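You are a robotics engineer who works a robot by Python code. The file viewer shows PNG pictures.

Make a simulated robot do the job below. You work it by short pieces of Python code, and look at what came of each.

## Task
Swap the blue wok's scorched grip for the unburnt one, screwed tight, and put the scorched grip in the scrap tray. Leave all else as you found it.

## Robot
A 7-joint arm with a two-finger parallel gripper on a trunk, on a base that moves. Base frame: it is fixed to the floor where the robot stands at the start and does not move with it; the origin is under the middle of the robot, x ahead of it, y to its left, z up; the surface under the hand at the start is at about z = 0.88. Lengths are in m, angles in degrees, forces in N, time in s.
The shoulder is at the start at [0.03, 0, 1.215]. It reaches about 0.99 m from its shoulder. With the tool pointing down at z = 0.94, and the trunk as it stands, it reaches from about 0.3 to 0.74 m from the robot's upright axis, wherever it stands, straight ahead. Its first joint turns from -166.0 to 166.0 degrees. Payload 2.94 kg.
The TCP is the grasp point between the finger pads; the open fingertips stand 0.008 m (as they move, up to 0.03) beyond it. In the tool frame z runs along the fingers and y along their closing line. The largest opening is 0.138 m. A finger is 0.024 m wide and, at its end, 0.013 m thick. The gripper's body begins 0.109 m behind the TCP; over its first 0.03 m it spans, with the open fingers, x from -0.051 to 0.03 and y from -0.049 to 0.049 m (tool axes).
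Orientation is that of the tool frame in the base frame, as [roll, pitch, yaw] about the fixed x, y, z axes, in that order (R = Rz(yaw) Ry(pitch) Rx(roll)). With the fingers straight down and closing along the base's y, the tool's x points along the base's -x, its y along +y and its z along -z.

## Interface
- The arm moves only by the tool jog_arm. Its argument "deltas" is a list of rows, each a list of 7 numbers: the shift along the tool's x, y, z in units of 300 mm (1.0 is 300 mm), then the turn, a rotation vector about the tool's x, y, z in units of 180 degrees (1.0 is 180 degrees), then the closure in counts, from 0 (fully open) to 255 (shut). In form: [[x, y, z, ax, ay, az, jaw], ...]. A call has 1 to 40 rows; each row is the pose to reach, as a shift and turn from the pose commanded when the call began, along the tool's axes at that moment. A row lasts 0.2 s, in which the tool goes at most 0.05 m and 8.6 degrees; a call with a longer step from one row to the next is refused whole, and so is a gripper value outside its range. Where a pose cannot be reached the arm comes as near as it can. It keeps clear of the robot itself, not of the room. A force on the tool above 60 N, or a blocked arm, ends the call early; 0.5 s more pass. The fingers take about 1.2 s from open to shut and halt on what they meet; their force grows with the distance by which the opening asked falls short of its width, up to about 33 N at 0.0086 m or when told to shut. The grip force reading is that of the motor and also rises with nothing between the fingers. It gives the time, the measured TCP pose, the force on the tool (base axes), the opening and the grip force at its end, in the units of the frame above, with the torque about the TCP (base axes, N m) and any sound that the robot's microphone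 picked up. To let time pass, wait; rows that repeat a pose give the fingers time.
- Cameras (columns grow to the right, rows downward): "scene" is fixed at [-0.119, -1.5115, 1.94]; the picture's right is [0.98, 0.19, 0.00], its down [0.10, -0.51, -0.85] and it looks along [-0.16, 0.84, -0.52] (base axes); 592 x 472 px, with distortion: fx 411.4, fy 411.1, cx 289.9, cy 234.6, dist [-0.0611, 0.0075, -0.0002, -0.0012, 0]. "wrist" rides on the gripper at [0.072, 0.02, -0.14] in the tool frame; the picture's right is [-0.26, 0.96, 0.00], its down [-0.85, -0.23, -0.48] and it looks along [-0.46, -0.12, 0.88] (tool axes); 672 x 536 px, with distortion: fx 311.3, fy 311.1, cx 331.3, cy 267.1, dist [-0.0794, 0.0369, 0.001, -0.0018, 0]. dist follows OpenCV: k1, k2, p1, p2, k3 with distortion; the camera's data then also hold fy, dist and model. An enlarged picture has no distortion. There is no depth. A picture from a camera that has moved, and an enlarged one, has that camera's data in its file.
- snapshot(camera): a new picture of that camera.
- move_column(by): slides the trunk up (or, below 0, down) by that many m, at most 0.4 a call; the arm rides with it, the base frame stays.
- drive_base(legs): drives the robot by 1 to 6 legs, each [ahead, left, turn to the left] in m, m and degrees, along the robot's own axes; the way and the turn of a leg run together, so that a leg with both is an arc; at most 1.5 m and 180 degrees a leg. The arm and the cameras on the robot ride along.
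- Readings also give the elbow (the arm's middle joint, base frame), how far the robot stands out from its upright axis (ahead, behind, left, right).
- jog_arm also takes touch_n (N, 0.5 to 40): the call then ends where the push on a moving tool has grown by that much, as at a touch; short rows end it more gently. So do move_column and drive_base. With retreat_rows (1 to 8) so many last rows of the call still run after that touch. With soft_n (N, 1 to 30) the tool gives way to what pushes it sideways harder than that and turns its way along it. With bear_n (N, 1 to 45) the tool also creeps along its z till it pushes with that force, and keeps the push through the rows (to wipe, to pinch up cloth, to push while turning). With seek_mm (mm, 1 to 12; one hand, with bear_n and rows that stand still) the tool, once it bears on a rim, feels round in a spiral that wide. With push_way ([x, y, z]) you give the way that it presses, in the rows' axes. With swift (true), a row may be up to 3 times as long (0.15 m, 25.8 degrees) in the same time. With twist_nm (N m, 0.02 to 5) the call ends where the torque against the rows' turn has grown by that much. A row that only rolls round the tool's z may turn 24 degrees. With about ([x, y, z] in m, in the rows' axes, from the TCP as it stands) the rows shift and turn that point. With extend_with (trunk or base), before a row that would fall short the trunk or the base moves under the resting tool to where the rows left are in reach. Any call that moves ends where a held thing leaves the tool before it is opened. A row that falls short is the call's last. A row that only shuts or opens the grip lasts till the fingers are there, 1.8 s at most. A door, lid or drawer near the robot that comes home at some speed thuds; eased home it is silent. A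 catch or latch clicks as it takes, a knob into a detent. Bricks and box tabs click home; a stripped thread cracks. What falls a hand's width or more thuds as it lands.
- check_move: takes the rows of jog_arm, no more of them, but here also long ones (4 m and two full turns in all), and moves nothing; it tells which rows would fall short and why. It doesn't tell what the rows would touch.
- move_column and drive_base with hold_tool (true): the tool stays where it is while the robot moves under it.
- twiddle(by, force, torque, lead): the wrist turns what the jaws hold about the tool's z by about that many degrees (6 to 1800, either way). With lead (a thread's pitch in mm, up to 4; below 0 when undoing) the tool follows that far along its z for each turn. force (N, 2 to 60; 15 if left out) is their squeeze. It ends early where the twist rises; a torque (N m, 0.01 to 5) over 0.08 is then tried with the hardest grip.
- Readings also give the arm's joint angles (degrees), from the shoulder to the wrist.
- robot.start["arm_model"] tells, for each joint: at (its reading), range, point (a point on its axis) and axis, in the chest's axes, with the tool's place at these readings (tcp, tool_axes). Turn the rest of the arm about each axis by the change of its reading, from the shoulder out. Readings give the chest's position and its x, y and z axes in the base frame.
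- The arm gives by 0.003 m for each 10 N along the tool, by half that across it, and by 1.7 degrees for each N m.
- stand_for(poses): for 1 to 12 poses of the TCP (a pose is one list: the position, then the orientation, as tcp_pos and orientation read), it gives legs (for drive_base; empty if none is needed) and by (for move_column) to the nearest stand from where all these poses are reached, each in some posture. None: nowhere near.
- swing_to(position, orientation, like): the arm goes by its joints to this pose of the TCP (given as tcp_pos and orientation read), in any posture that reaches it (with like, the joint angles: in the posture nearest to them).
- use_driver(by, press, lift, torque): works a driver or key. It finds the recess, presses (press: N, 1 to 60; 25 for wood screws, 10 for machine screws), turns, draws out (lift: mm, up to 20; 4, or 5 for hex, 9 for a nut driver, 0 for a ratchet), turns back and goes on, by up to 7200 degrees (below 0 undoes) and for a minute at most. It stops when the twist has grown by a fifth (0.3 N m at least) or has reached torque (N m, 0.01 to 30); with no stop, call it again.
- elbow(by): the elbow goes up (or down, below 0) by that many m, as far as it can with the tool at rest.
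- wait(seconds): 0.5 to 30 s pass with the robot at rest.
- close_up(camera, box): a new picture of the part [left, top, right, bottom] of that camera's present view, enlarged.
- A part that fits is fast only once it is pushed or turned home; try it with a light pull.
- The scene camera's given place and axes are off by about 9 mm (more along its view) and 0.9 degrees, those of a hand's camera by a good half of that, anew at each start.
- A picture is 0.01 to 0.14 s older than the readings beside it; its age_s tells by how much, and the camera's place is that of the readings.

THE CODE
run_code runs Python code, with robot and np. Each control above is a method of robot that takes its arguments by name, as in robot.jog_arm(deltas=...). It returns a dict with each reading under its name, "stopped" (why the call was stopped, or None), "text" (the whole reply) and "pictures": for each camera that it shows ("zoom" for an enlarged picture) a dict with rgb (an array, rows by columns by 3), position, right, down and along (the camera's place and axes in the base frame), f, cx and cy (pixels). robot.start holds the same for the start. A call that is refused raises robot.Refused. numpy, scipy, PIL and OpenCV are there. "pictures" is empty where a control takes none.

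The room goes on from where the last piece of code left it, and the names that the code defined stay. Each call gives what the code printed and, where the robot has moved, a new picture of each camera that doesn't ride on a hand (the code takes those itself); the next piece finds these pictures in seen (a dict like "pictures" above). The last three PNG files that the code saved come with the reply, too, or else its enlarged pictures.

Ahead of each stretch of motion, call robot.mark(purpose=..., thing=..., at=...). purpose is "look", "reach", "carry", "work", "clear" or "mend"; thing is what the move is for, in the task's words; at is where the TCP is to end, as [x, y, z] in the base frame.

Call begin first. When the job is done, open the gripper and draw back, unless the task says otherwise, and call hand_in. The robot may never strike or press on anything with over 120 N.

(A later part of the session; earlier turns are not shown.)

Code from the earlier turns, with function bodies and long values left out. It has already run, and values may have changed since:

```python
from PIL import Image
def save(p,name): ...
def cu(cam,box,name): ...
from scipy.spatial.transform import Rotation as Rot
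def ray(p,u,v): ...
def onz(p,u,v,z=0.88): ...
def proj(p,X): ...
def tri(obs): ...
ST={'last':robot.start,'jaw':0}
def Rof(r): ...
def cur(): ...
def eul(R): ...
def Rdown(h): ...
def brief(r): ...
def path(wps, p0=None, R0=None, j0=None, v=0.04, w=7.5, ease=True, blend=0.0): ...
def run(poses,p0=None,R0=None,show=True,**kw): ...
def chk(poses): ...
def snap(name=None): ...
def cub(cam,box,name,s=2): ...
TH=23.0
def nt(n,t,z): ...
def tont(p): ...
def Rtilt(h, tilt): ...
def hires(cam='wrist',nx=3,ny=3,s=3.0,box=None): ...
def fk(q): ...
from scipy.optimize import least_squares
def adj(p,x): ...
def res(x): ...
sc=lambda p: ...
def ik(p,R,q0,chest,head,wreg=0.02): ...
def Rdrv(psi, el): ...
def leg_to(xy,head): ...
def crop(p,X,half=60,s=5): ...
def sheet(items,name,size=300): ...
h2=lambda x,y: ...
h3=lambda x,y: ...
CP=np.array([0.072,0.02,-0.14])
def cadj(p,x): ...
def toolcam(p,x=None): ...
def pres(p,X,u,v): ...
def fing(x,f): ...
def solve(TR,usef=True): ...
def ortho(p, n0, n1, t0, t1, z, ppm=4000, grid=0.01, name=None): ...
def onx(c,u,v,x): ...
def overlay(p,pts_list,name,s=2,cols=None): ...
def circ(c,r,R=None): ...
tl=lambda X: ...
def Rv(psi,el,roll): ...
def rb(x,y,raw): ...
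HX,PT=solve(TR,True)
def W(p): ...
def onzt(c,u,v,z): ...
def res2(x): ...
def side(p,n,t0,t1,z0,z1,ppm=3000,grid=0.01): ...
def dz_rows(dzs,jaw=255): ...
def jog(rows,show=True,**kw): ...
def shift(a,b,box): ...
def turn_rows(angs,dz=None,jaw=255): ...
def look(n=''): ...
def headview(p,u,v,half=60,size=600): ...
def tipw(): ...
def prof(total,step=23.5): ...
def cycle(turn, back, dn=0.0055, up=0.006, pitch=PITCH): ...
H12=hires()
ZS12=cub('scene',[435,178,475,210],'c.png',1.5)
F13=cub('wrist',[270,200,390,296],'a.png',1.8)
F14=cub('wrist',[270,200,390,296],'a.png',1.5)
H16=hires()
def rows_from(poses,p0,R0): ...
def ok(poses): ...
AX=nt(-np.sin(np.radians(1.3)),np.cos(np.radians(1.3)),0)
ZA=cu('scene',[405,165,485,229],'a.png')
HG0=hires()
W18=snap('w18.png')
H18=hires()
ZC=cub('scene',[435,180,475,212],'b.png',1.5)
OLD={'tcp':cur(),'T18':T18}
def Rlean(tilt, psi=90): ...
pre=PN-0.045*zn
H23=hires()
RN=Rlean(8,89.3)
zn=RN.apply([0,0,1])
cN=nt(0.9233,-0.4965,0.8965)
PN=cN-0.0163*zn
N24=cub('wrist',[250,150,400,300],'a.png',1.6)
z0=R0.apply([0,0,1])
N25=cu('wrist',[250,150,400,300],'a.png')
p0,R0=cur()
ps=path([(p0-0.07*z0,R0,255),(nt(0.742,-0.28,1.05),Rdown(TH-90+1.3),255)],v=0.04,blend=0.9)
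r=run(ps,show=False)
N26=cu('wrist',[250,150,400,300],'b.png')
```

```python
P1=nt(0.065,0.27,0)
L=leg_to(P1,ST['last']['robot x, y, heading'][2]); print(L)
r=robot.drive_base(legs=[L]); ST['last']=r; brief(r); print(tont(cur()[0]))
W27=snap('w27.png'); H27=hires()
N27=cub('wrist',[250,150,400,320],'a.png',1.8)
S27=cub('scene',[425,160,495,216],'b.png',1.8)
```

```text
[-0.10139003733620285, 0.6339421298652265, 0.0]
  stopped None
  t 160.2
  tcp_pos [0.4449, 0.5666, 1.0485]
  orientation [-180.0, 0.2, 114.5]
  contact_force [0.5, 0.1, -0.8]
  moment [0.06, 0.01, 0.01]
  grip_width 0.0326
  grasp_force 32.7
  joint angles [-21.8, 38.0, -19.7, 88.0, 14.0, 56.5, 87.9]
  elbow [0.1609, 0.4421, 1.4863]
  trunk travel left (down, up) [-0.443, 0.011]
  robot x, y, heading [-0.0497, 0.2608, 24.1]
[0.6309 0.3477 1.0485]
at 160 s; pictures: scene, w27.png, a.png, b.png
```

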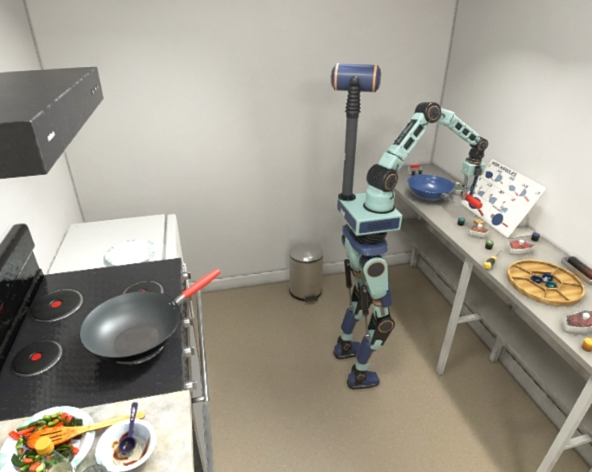

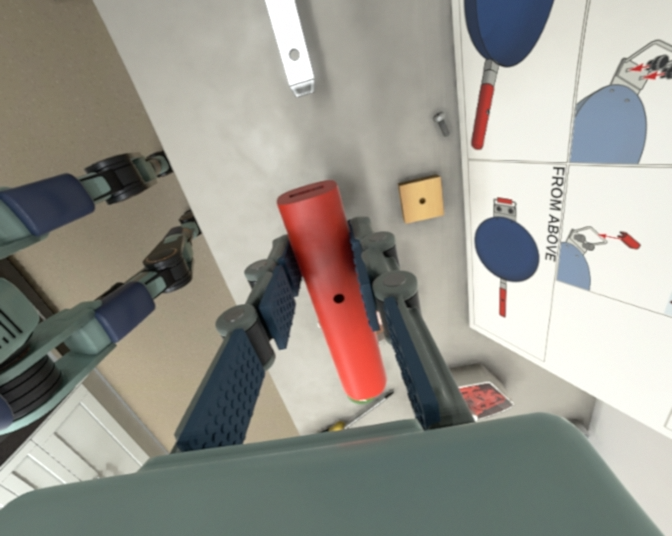

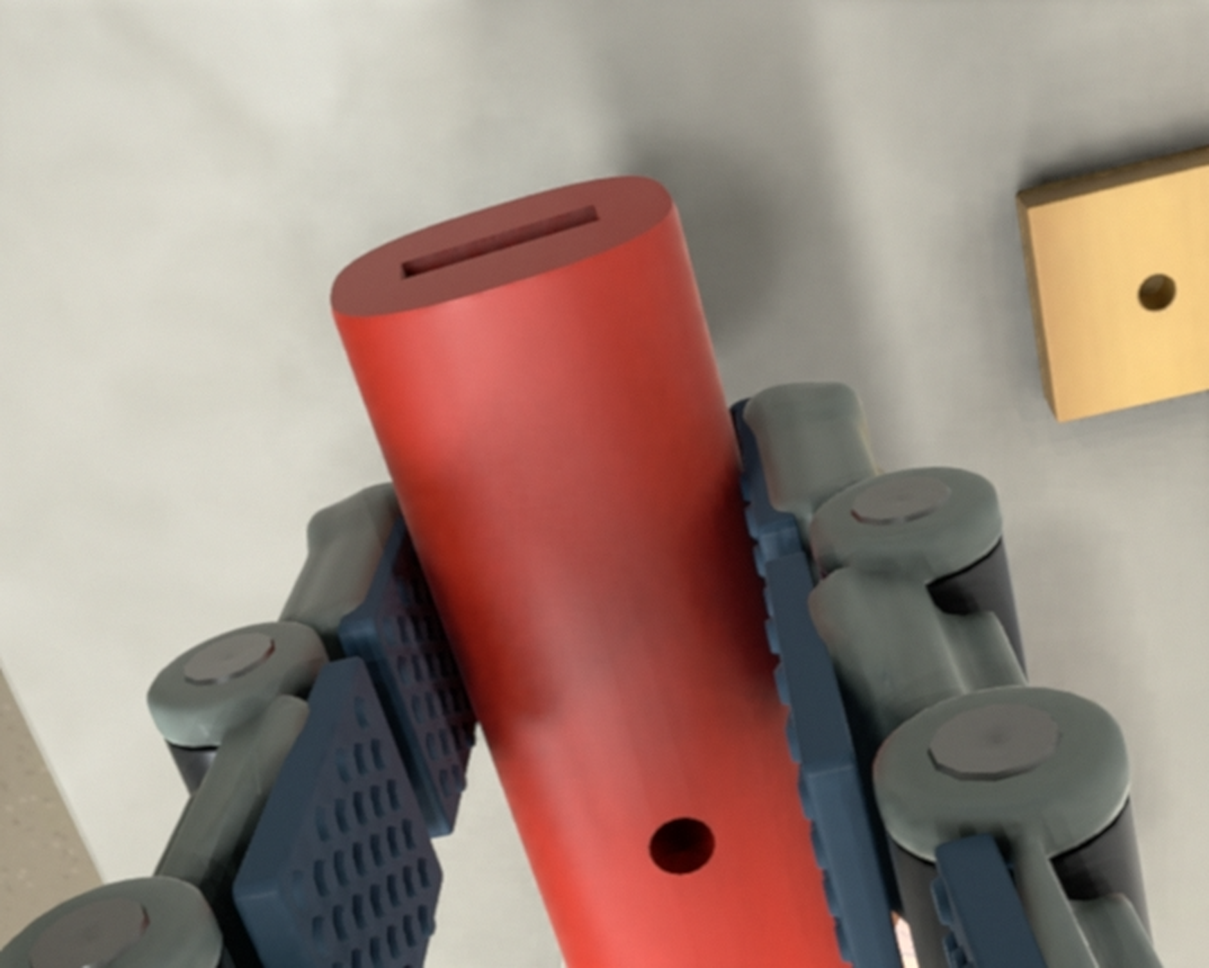

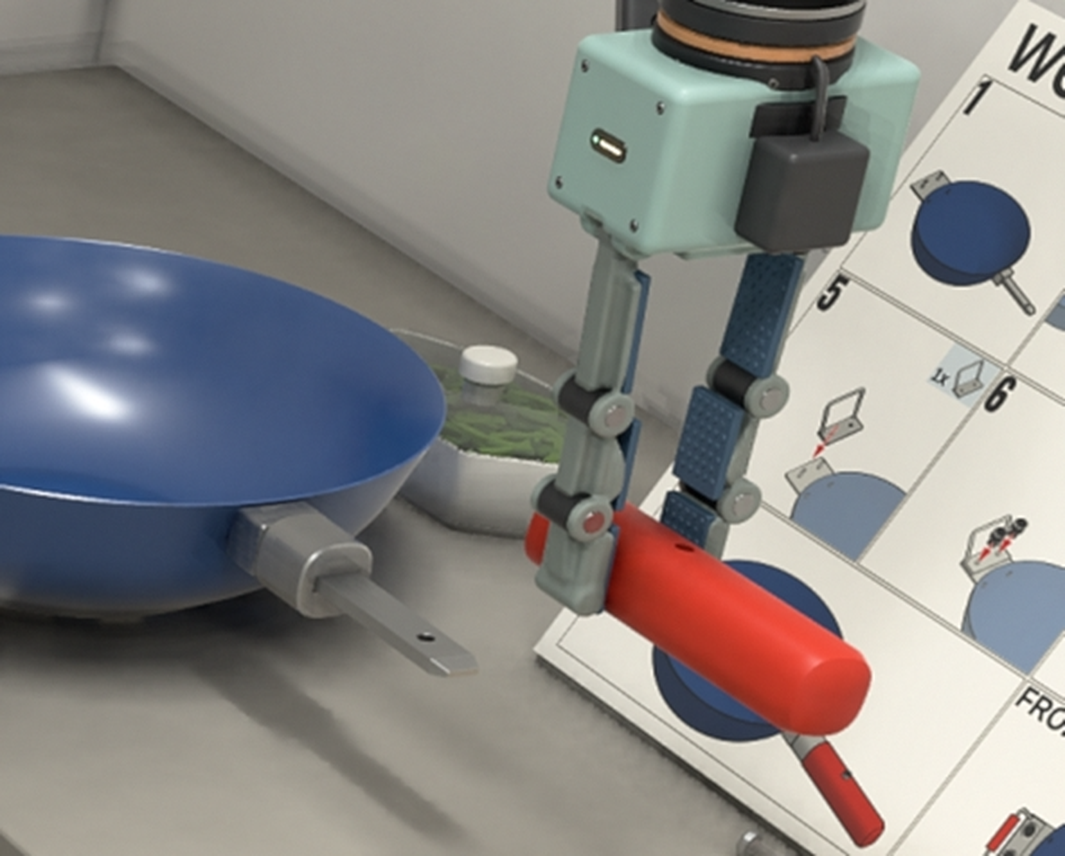

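```python
c=toolcam(N27); p0,R0=cur()
pts=[(402,265),(403,279),(595,206),(598,220)]
for z in (0.0185,): print([onzt(c,u/1.8,v/1.8,z+dz) for (u,v),dz in zip(pts,[.0035,-.0035,.0035,-.0035])], onzt(c,682/1.8,846/1.8,z-0.016))
def gres(x):
    C=x[:3];R=Rot.from_rotvec(x[3:6]); w,h,L=x[6:9]
    M=[[0,-w,h],[0,-w,-h],[0,w,h],[0,w,-h]]
    out=[(proj(c,C+R.apply(m))-np.array(q)/1.8)/0.7 for m,q in zip(M,pts)]
    hp=C+R.apply([-L,0,-0.0158])
    out.append((proj(c,hp)-np.array([682,846])/1.8)/0.7)
    out.append([(C[2]-0.0185)/0.001,x[4]/0.015,x[5]/0.004,(w-0.0095)/0.0004,(h-0.0035)/0.0005,(L-0.061)/0.001,C[1]/0.0005])
    return np.concatenate(out)
s_=least_squares(gres,[0.036,0,0.0185,0,0,0,0.0095,0.0035,0.061],x_scale=0.001); print(s_.x[:3],np.degrees(s_.x[3:6]),s_.x[6:],s_.fun.round(1))
GC=s_.x[:3]; GRot=Rot.from_rotvec(s_.x[3:6])
# same view of the old grip as it sat on the tang
co=toolcam(HG0); Image.fromarray(np.hstack([ortho(W(H27),0.60,0.67,0.41,0.53,0.954,ppm=6000),ortho(W(H18),0.60,0.67,0.41,0.53,0.954,ppm=6000)])).save('a.png')
s=sc(S27); print('scene: tang hole',proj(s,nt(0.6353,0.4567,0.9545))*1.8,'grip hole',proj(s,p0+R0.apply(GC+GRot.apply([-0.061,0,-0.0158])))*1.8,'end',proj(s,p0+R0.apply(GC+GRot.apply([-0.152,0,0])))*1.8)
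overlay(s,[[p0+R0.apply(GC+GRot.apply([x,0.0163*np.sign(np.cos(a))*abs(np.cos(a))**0.72,0.016*np.sign(np.sin(a))*abs(np.sin(a))**0.72])) for a in np.linspace(0,2*np.pi,40)] for x in (0,-0.14)],'b.png',2);
```

```text
[array([ 0.0356, -0.0107,  0.022 ]), array([ 0.0359, -0.0095,  0.015 ]), array([0.0363, 0.0088, 0.022 ]), array([0.0366, 0.0094, 0.015 ])] [-0.0236  0.002   0.0025]
[ 0.0361 -0.0004  0.0187] [ 7.762   0.2713 -0.1673] [0.0095 0.0029 0.0601] [ 0.3 -0.7 -0.3  0.1 -1.2  0.5  1.5 -0.1 -0.2  0.2  0.2  0.3 -0.7  0.
 -1.3 -0.9 -0.9]
scene: tang hole [425.4281 637.9626] grip hole [684.2618 564.0519] end [835.4618 715.6843]
at 160 s; pictures: a.png, b.png
```

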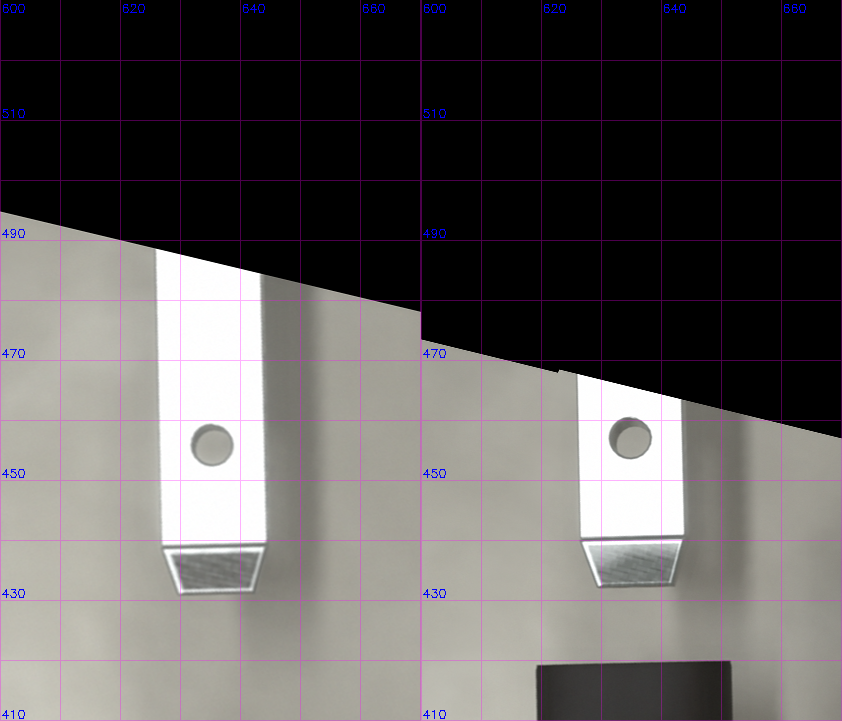

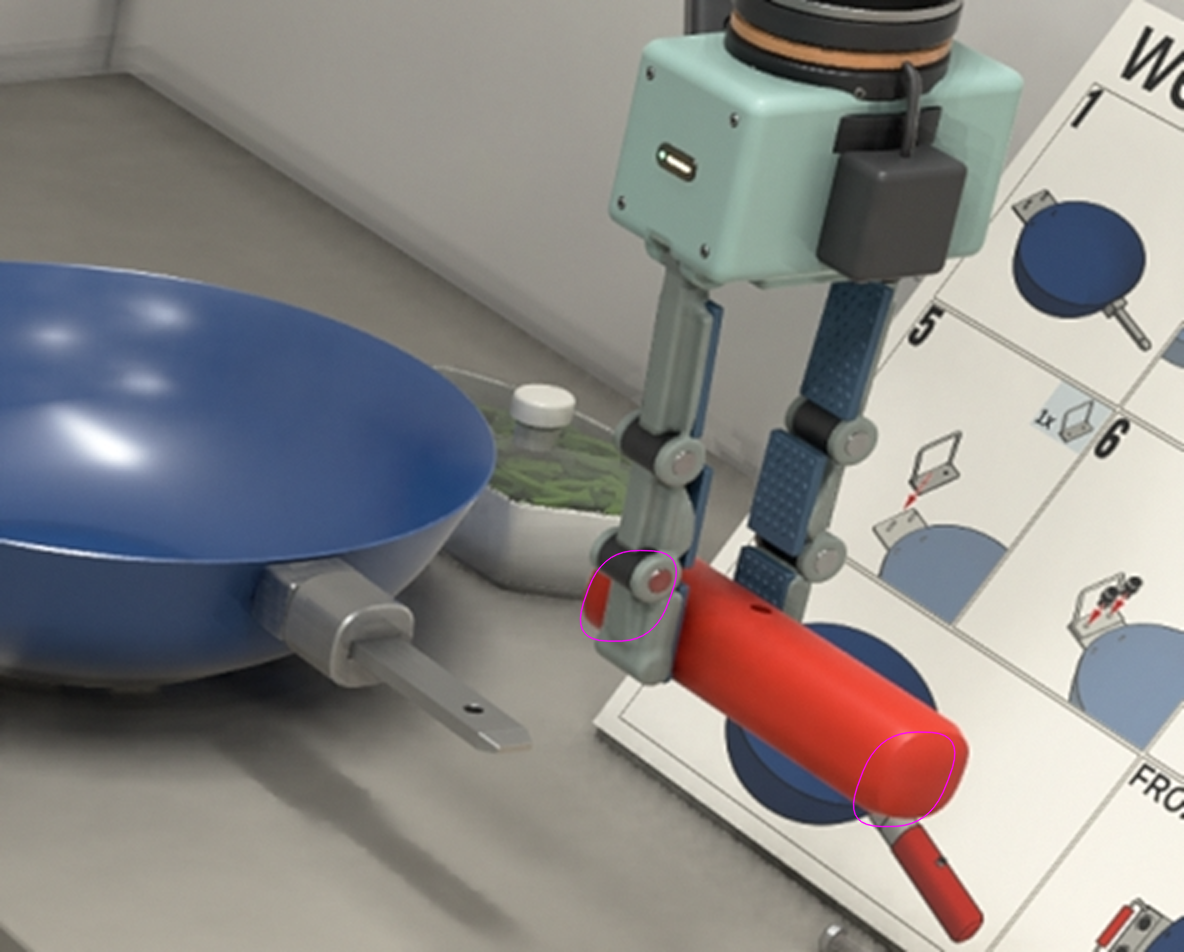

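```python
def hinge_pred(s,tcp,wid,sc_=1.0):
    p,R=tcp
    return [np.round(proj(s,p+R.apply([-0.0135,sg*(wid/2+dy),z]))*sc_,1) for z,dy in ((-0.0104,0.014),(-0.0495,0.015)) for sg in (-1,1)]
print('S27',hinge_pred(sc(S27),cur(),0.0326,1.8),'seen (594,521) (742,503) (614,415) (771,398)')
print('ZC',hinge_pred(sc(ZC),OLD['tcp'],0.0326,1.5),'seen (606,635) (821,606) (637,487) (861,457)')
print('ZS12',hinge_pred(sc(ZS12),H12['tcp'],0.0237,1.5),'seen (401,271) (586,250) (428,125) (619,105)')
print(S27['f']*1.8/2300,ZC['f']*1.5/2300)
```

```text
S27 [array([591.8, 525.3]), array([742.9, 506.5]), array([612.3, 422.4]), array([769.7, 403.4])] seen (594,521) (742,503) (614,415) (771,398)
ZC [array([602.7, 635.9]), array([821.3, 606.7]), array([631.4, 491. ]), array([859.2, 461.4])] seen (606,635) (821,606) (637,487) (861,457)
ZS12 [array([399.3, 285.1]), array([583.5, 265. ]), array([425.3, 141.2]), array([618.2, 120.8])] seen (401,271) (586,250) (428,125) (619,105)
2.6137565217391305 3.83354347826087
at 160 s; pictures: none, as the robot has not moved
```

```python
RGW=Rdown(TH-90+1.3)      # the grip's own frame when on the tang
def tang_pt(t,z=0.952): return nt(0.6353-(t-0.4563)*np.tan(np.radians(1.3)),t,z)
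def tcp_for(t,GC_,GR_,off=np.zeros(3)):
    R=RGW*GR_.inv(); return tang_pt(t)+off-R.apply(GC_),R
GC2=np.array([0.0365,-0.0002,0.017]); GR2=Rot.from_rotvec(np.radians([7.8,0,0]))
pi_,Ri=tcp_for(0.419,GC2,GR2); print(tont(pi_),tont(Ri.apply([0,0,1])))
ps=path([(pi_-0.018*AX+[0,0,0.015],Ri,255),(pi_,Ri,255)],v=0.022,blend=0.7); ok(ps)
robot.mark(purpose='carry',thing="unburnt grip",at=pi_.tolist())
r=run(ps,show=False); brief(r); print(tont(cur()[0]))
W28=snap('w28.png'); H28=hires()
T28=cub('wrist',[230,70,390,240],'a.png',1.6)
S28=cu('scene',[435,180,485,220],'b.png')
overlay(sc(S28),[[tang_pt(t)+RGW.apply([0,0.0163*np.sign(np.cos(a))*abs(np.cos(a))**0.72,0.016*np.sign(np.sin(a))*abs(np.sin(a))**0.72]) for a in np.linspace(0,2*np.pi,40)] for t in (0.419,0.28)]+[[tang_pt(0.419-0.0605,0.9677)]],'b.png',2);
overlay(sc(ZA),[[tang_pt(t)+RGW.apply([0,0.0163*np.sign(np.cos(a))*abs(np.cos(a))**0.72,0.016*np.sign(np.sin(a))*abs(np.sin(a))**0.72]) for a in np.linspace(0,2*np.pi,40)] for t in (0.5168,0.378)],'c.png',2);
```

```text
[0.6349 0.3825 0.9689] [ 0.1357  0.0031 -0.9907]
  stopped None
  t 161.8
  tcp_pos [0.434, 0.6013, 0.9681]
  orientation [172.1, 0.3, 114.3]
  contact_force [-0.3, 0.8, -1.3]
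  moment [0.04, 0.01, 0.0]
  grip_width 0.0326
  grasp_force 32.8
  joint angles [-25.6, 42.3, -17.8, 96.4, 16.9, 36.2, 89.6]
  elbow [0.1615, 0.4694, 1.4658]
  trunk travel left (down, up) [-0.443, 0.011]
  robot x, y, heading [-0.0498, 0.2609, 24.1]
[0.6344 0.3839 0.9681]
at 162 s; pictures: scene, a.png, b.png, c.png
```

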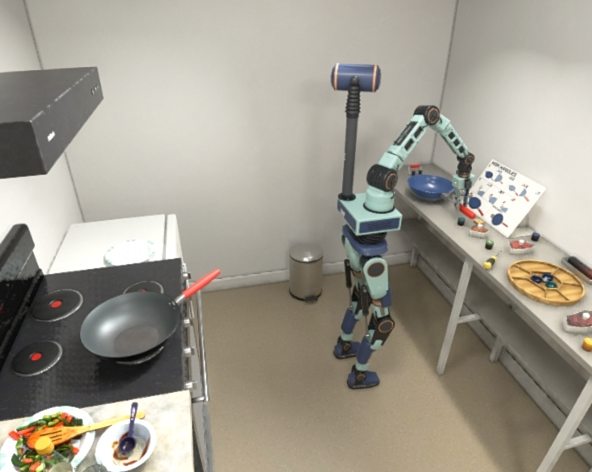

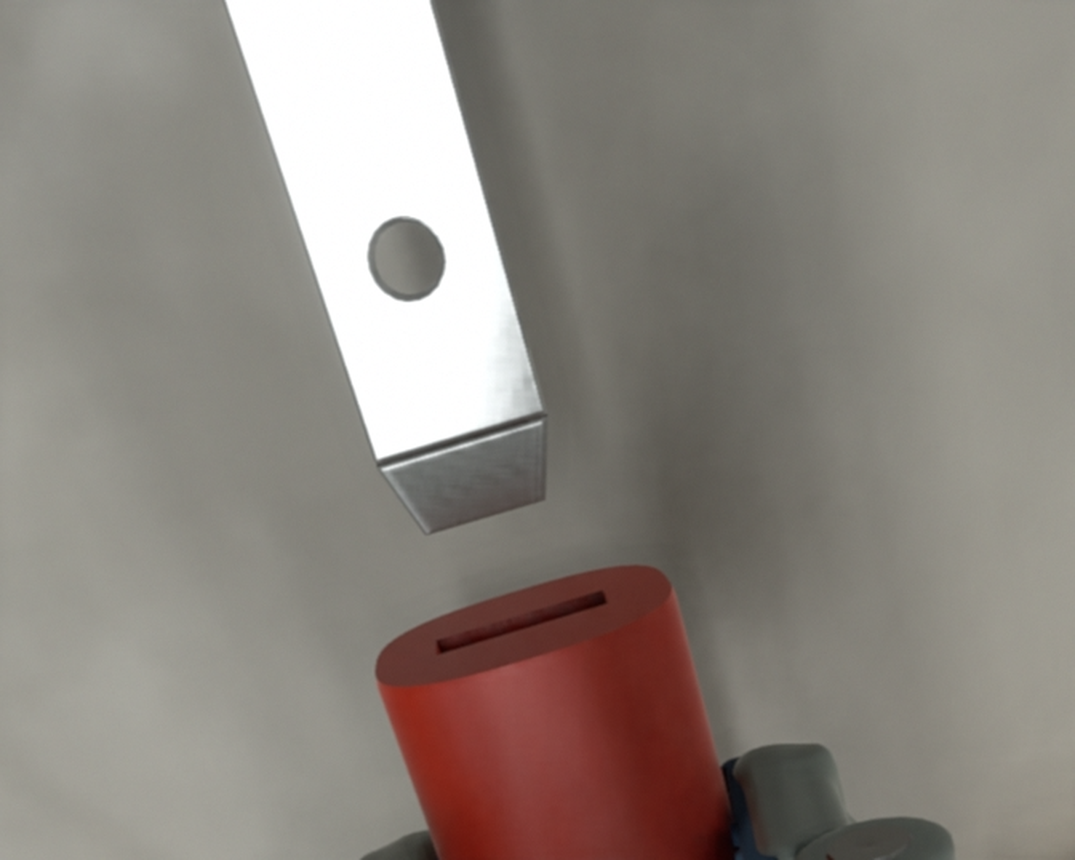

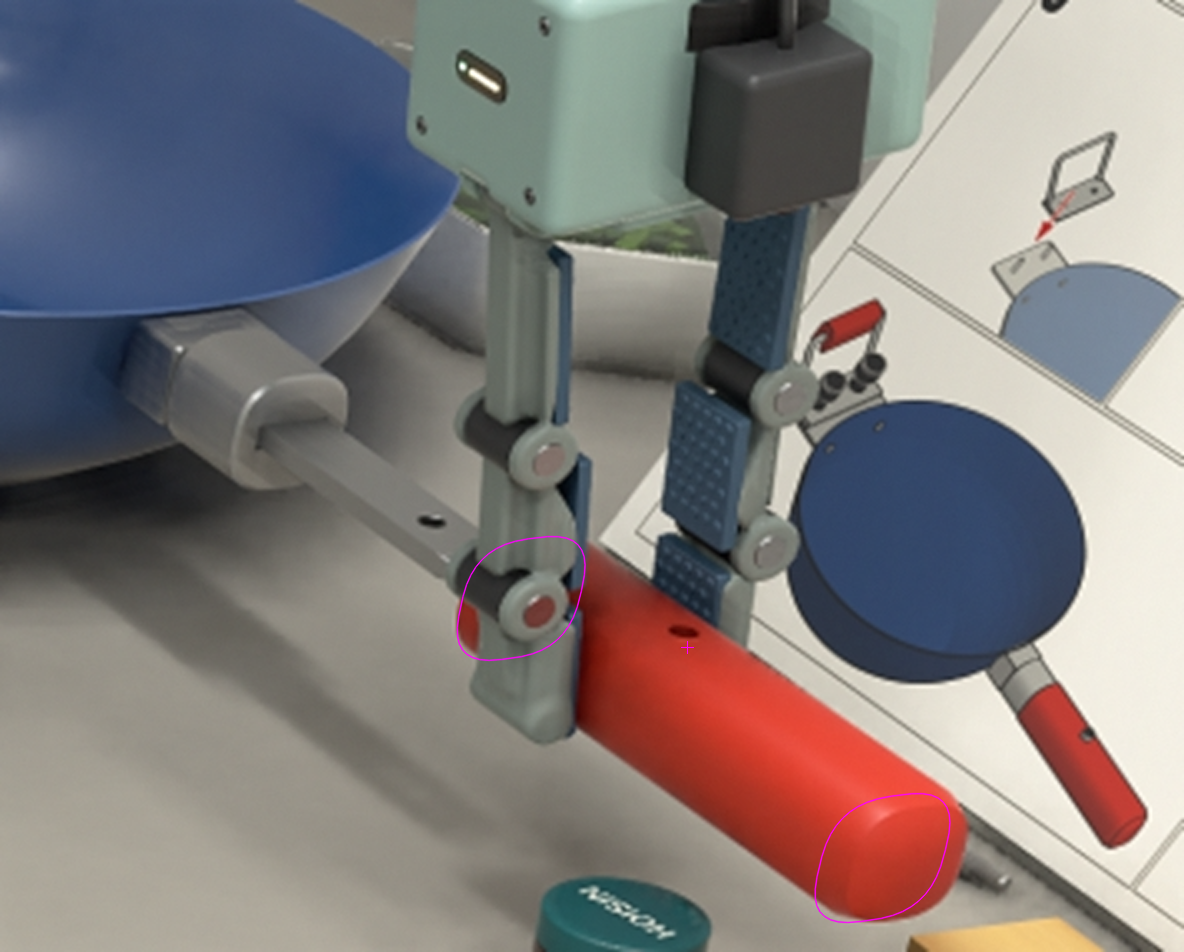

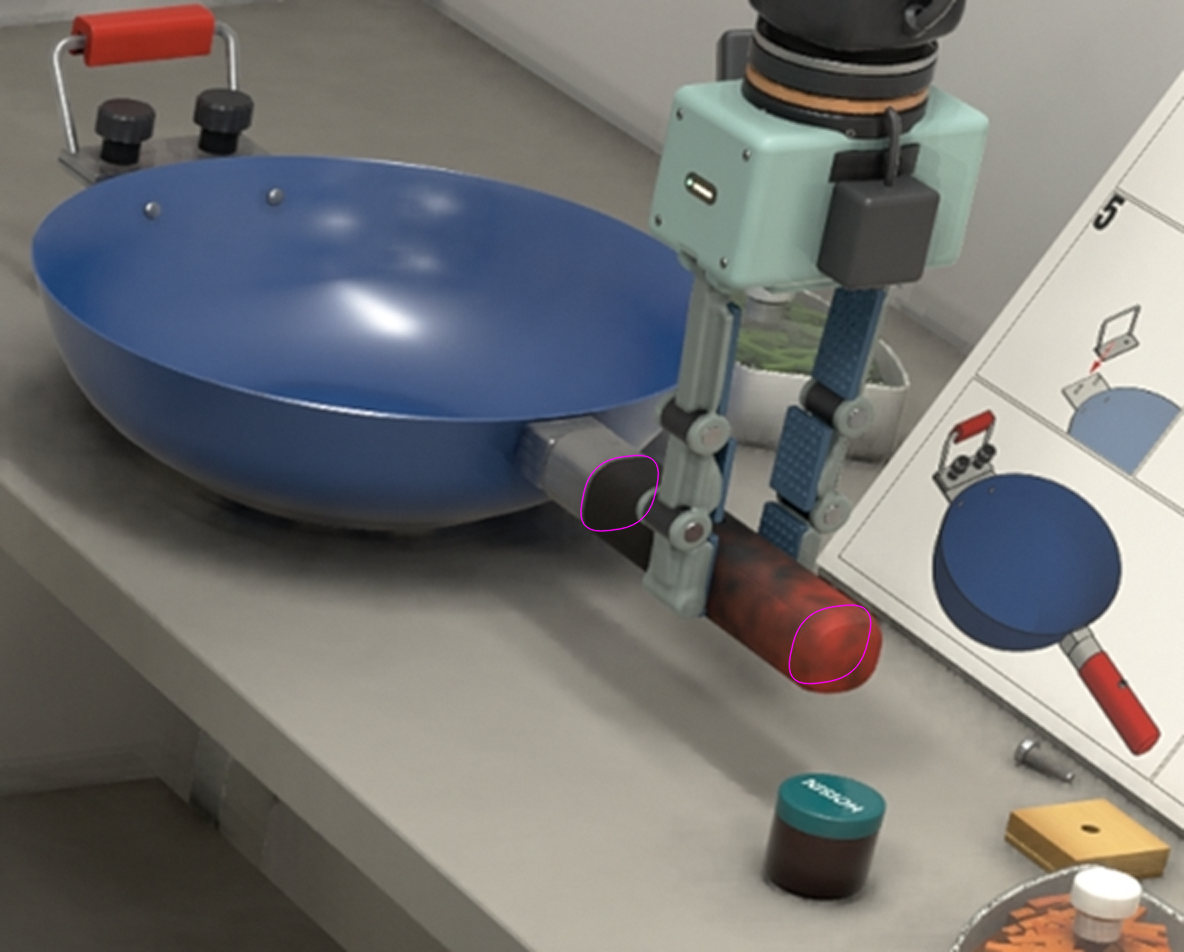

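```python
w=W(T28)
print('slot',[tont(onz(w,u/1.6,v/1.6,z)) for u,v,z in [(437,640,.950),(438,653,.957),(604,591,.950),(606,603,.957)]])
print('tip',[tont(onz(w,u/1.6,v/1.6,z)) for u,v,z in [(428,534,.953),(545,499,.953),(377,463,.955),(546,412,.955),(225,0,.955),(433,0,.955),(406,258,.955)]])
ortho(W(H28),0.60,0.67,0.26,0.50,0.9535,ppm=4500,name='a.png');
```

```text
slot [array([0.6268, 0.4214, 0.95  ]), array([0.627 , 0.4217, 0.957 ]), array([0.6456, 0.4218, 0.95  ]), array([0.6452, 0.4221, 0.957 ])]
tip [array([0.6293, 0.4328, 0.953 ]), array([0.6419, 0.4331, 0.953 ]), array([0.6266, 0.441 , 0.955 ]), array([0.6441, 0.4415, 0.955 ]), array([0.6258, 0.4808, 0.955 ]), array([0.6433, 0.4769, 0.955 ]), array([0.6349, 0.4578, 0.955 ])]
at 162 s; pictures: a.png
```

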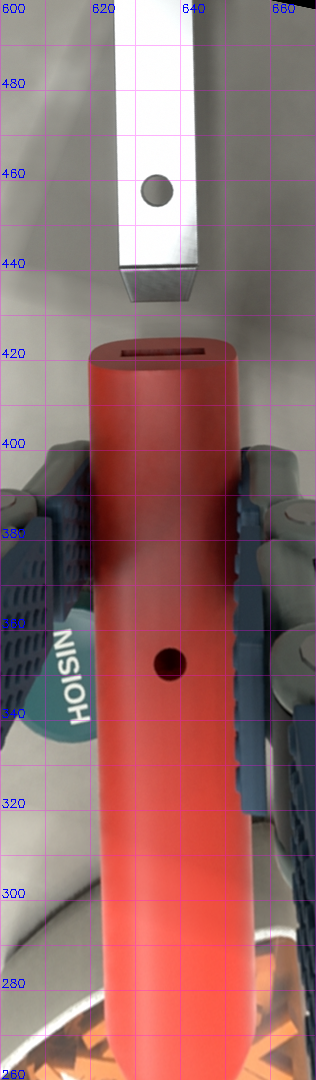

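```python
p0,R0=cur()
def wrows(ds,jaw=255):
    R=cur()[1]; return [[*(R.inv().apply(d)/0.3),0,0,0,jaw] for d in ds]
robot.mark(purpose='work',thing="unburnt grip",at=(p0+0.096*AX).tolist())
ZA2=cu('scene',[405,165,485,229],'a.png')
off=nt(-0.0003,0,-0.0015)
r=jog(wrows([off+d*AX for d in (0.004,0.008,0.012,0.016,0.02,0.025,0.03)]),touch_n=3.5); print(tont(cur()[0]))
ZB2=cu('scene',[405,165,485,229],'b.png'); print('wok shift',shift(ZA2,ZB2,[20,0,200,260]))
T29=cub('wrist',[230,70,390,240],'a.png',1.3)
```

```text
t: 163.5
tcp_pos: [0.4223, 0.6275, 0.9681]
orientation: [172.3, 0.4, 114.4]
contact_force: [-0.6, -1.1, -2.9]
moment: [-0.04, 0.02, 0.03]
grip_width: 0.0326
grasp_force: 33.1

[0.6339 0.4126 0.9681]
wok shift [-0.0148  0.0207]
at 164 s; pictures: scene, b.png, a.png
```

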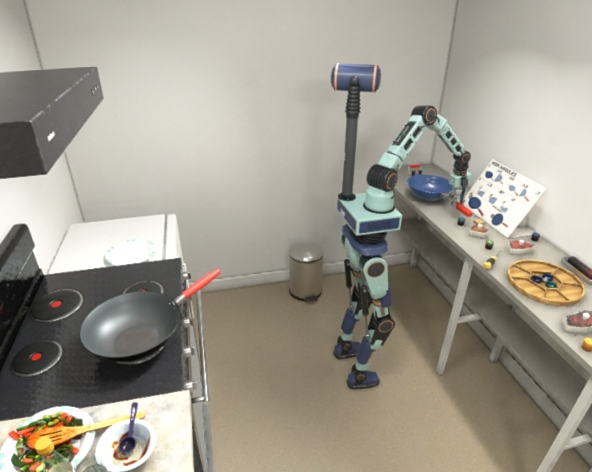

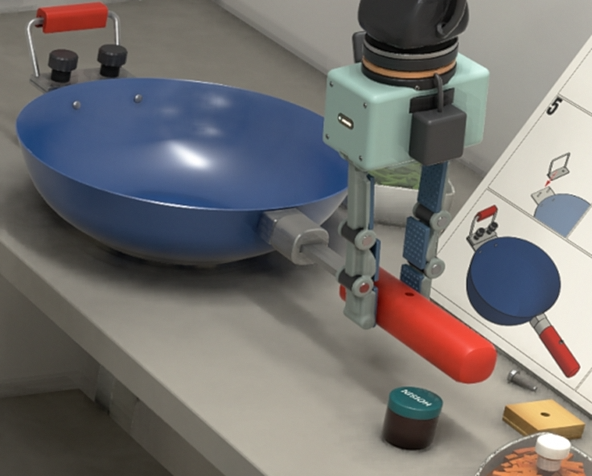

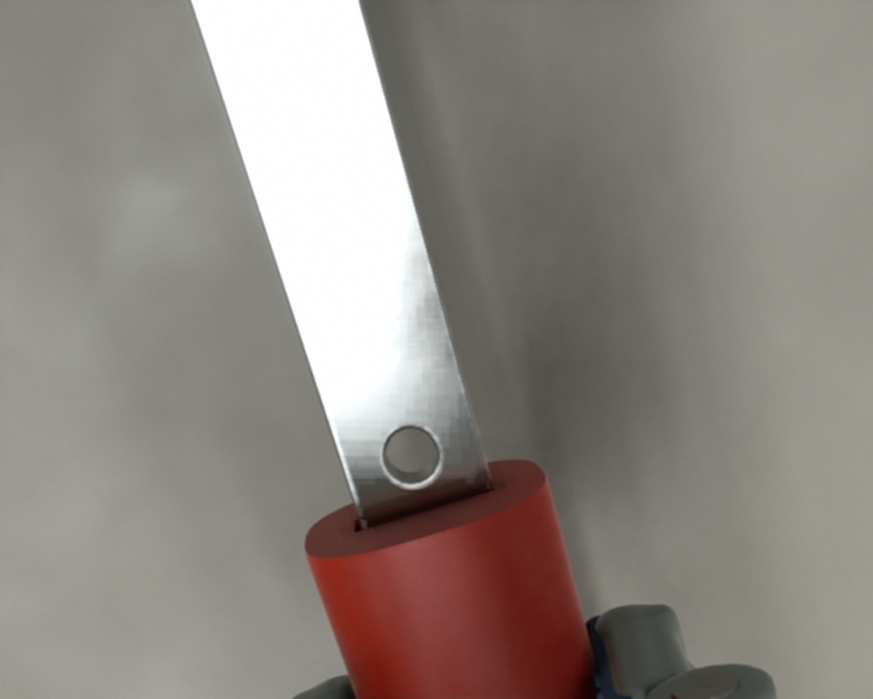

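```python
off=nt(0,0,-0.0011)
r=jog(wrows([off+d*AX for d in (0.004,0.009,0.014,0.019,0.024,0.029,0.034,0.039,0.044,0.049,0.054,0.058,0.061,0.063,0.065,0.0665,0.068,0.0695)]),touch_n=4); print(tont(cur()[0]))
ZB3=cu('scene',[405,165,485,229],'b.png'); print('wok shift',shift(ZA2,ZB3,[20,0,200,260]))
T30=cub('wrist',[240,110,400,320],'a.png',1.7); H30=hires()
```

```text
t: 167.8
tcp_pos: [0.3941, 0.6878, 0.9658]
orientation: [172.3, 0.3, 114.4]
contact_force: [0.6, -1.5, -3.4]
moment: [0.05, 0.04, -0.03]
grip_width: 0.0326
grasp_force: 32.7

[0.6315 0.4791 0.9658]
wok shift [-0.4089 -0.1289]
at 168 s; pictures: scene, b.png, a.png
```

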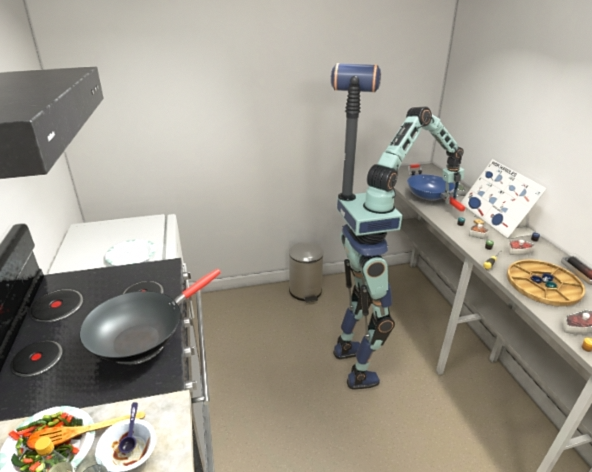

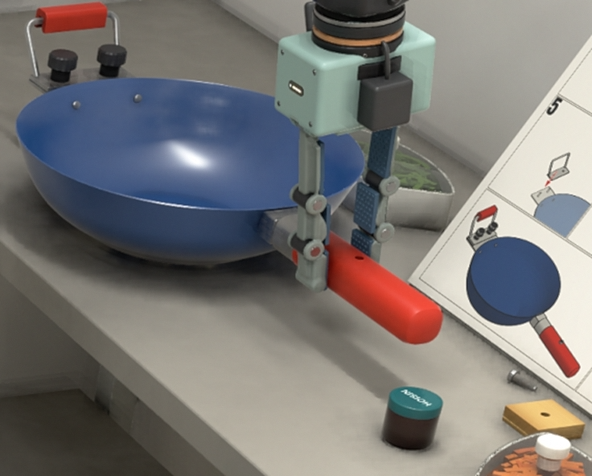

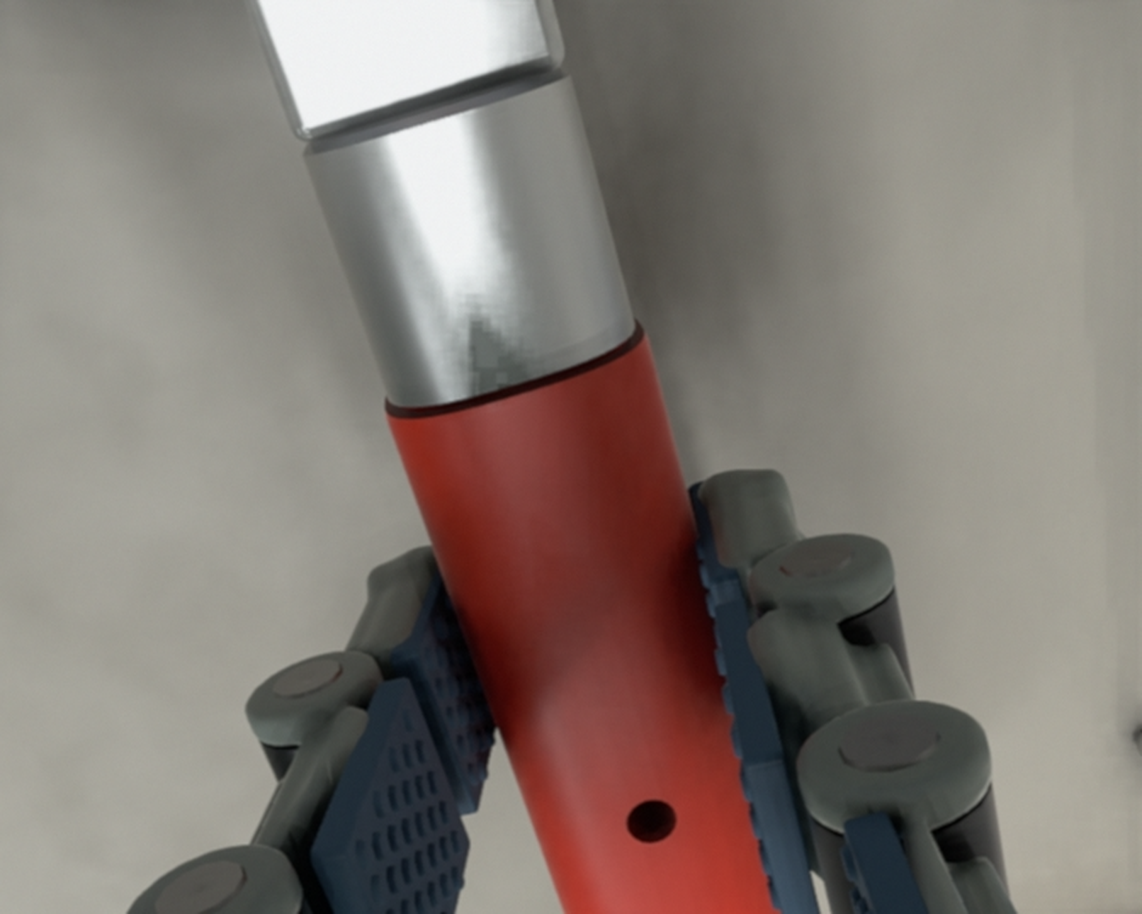

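```python
off=nt(0,0,-0.0008)
r=jog(wrows([off+d*AX for d in (0.001,0.002,0.003,0.003,0.003)]),touch_n=5); print(tont(cur()[0]))
ZB4=cu('scene',[405,165,485,229],'b.png'); print('wok shift',shift(ZA2,ZB4,[20,0,200,260]))
T31=cub('wrist',[240,110,400,320],'a.png',1.7)
print('collar vs hand',shift(T30,T31,[130,20,360,130]),'px/mm',T31['f']/150)
```

```text
t: 169.3
tcp_pos: [0.3941, 0.6882, 0.9656]
orientation: [172.2, 0.3, 114.4]
contact_force: [1.4, -1.7, -0.4]
mean force: [2.19, -4.94, -0.18]
moment: [0.05, 0.04, -0.02]
grip_width: 0.0326
grasp_force: 32.6

[0.6317 0.4795 0.9656]
wok shift [-0.7298 -0.3027]
collar vs hand [-0.5106  0.3092] px/mm 5.204
at 169 s; pictures: scene, b.png, a.png
```

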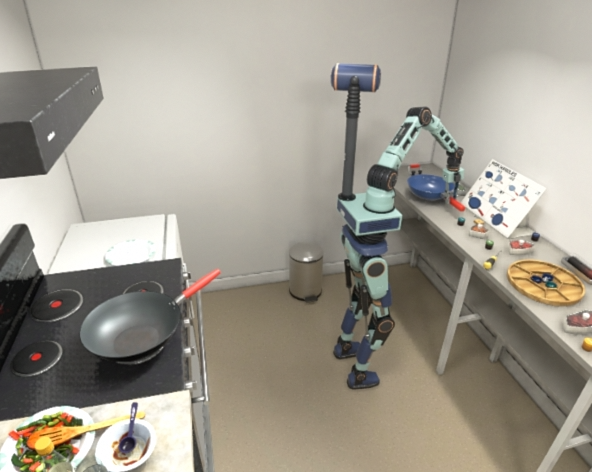

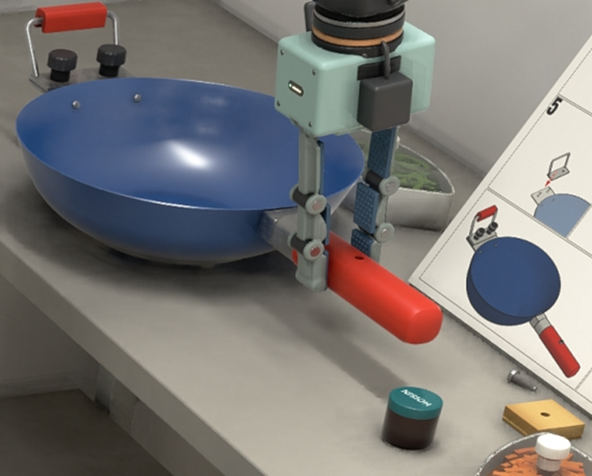

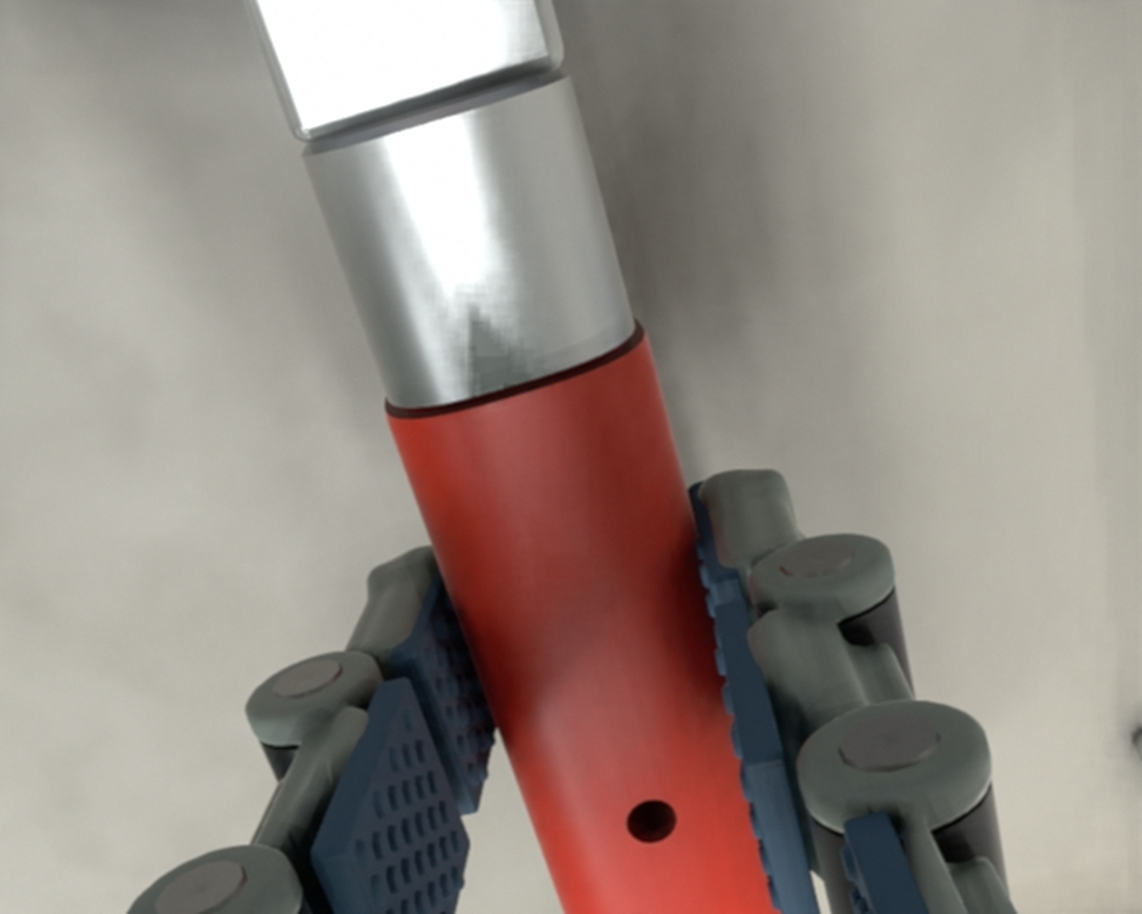

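```python
sp=nt(0.7455,0.382,0.885)
bk=sheet([(W(p),sp,.02) for p in (H16,H18,H27,H28)],'a.png',size=440)
Image.fromarray(np.hstack([ortho(W(p),0.725,0.785,0.355,0.415,0.8845,ppm=7000,grid=0.005) for p in (H16,H18,H27,H28)])).save('b.png')
c=toolcam(F14); print('pad end when the screw was held',onx(c,352/1.5,256/1.5,.012),onx(c,442/1.5,550/1.5,-.012),onx(c,487/1.5,222/1.5,.012),'head top',onx(c,462/1.5,420/1.5,0.0))
c=toolcam(F13); print('pad end at 0.0177',onx(c,358/1.8,320/1.8,.012),onx(c,470/1.8,672/1.8,-.012))
X,e=tri([(W(W18),506,177),(W(W27),470,160)]); print('board pt',tont(X),e)
X,e=tri([(W(W18),557,262),(W(W27),506,248)]); print('board pt',tont(X),e)
X,e=tri([(W(W18),604,437),(W(W27),545,360)]); print('board pt',tont(X),e)
```

```text
pad end when the screw was held [ 0.012  -0.0049  0.0249] [-0.012  -0.0051  0.0249] [0.012  0.0048 0.0251] head top [ 0.     -0.0001  0.0202]
pad end at 0.0177 [ 0.012  -0.0089  0.0254] [-0.012  -0.009   0.0252]
board pt [0.7762 0.3412 0.8726] [np.float64(0.0004884973285983548), np.float64(0.0004884973285984761)]
board pt [0.8133 0.2497 0.8829] [np.float64(0.01194609268677783), np.float64(0.011946092686778284)]
board pt [0.8161 0.1424 0.9633] [np.float64(0.00015843707467841557), np.float64(0.0001584370746783559)]
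at 169 s; pictures: a.png, b.png
```

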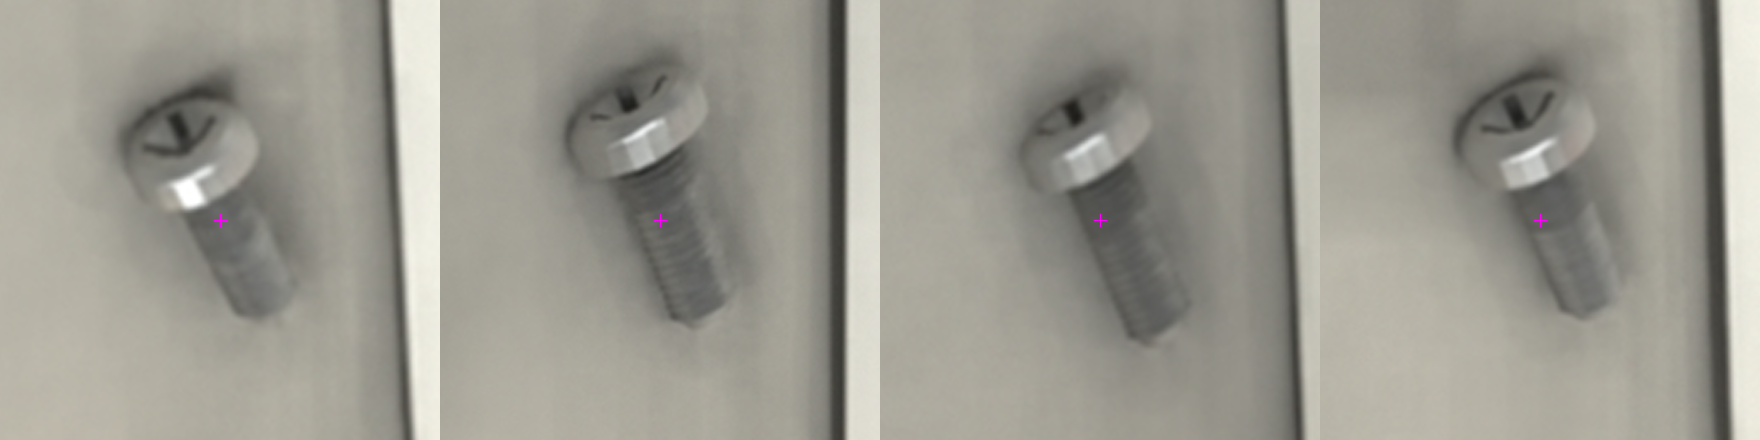

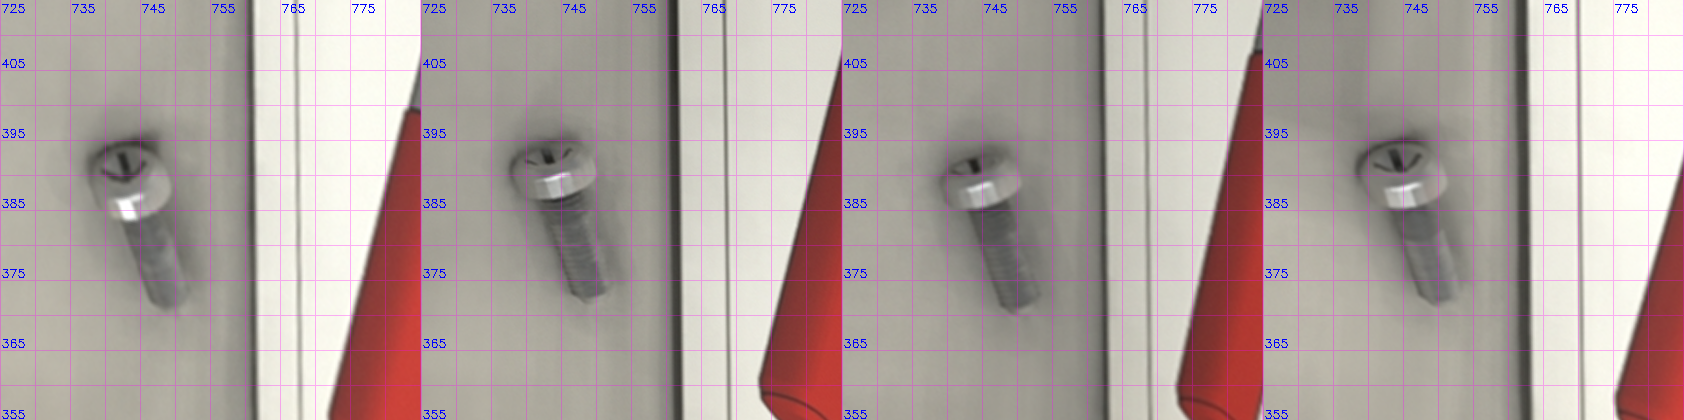

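```python
p0,R0=cur(); z0=R0.apply([0,0,1])
robot.mark(purpose='clear',thing="unburnt grip",at=(p0-0.05*z0).tolist())
r=jog([[0,0,0,0,0,0,172]],show=False)
Rk=Rdown(TH); camoff=Rk.apply(CP+HX[3:])
wp=nt(0.6345,0.4565,0)-camoff; wp[2]=1.025; print(tont(wp))
ps=path([(p0-0.042*z0,R0,172),(wp,Rk,215)],j0=172,v=0.03,w=8.2,blend=0.5); ok(ps)
robot.mark(purpose='mend',thing="fallen screw",at=nt(0.738,0.405,0.905).tolist())
r=run(ps,show=False); brief(r)
W32=snap('w32.png'); H32=hires()
u,v=proj(W(W32),nt(0.6345,0.4565,0.9675)); K32=cu('wrist',[int(u-28),int(v-22),int(u+28),int(v+22)],'a.png')
Image.fromarray((255*(K32['rgb']/255.)**0.55).astype(np.uint8)).save('a.png')
```

```text
[0.7085 0.4322 1.025 ]
  stopped None
  t 173.1
  tcp_pos [0.4819, 0.6739, 1.0249]
  orientation [-179.9, -0.1, -157.0]
  contact_force [-0.3, 0.5, -0.1]
  moment [0.02, 0.01, -0.04]
  grip_width 0.022
  grasp_force 0.1
  joint angles [-13.9, 53.5, 1.1, 60.8, -1.0, 65.9, 16.0]
  elbow [0.2224, 0.4638, 1.4112]
  trunk travel left (down, up) [-0.443, 0.011]
  robot x, y, heading [-0.0498, 0.2609, 24.1]
at 173 s; pictures: scene, w32.png, a.png
```

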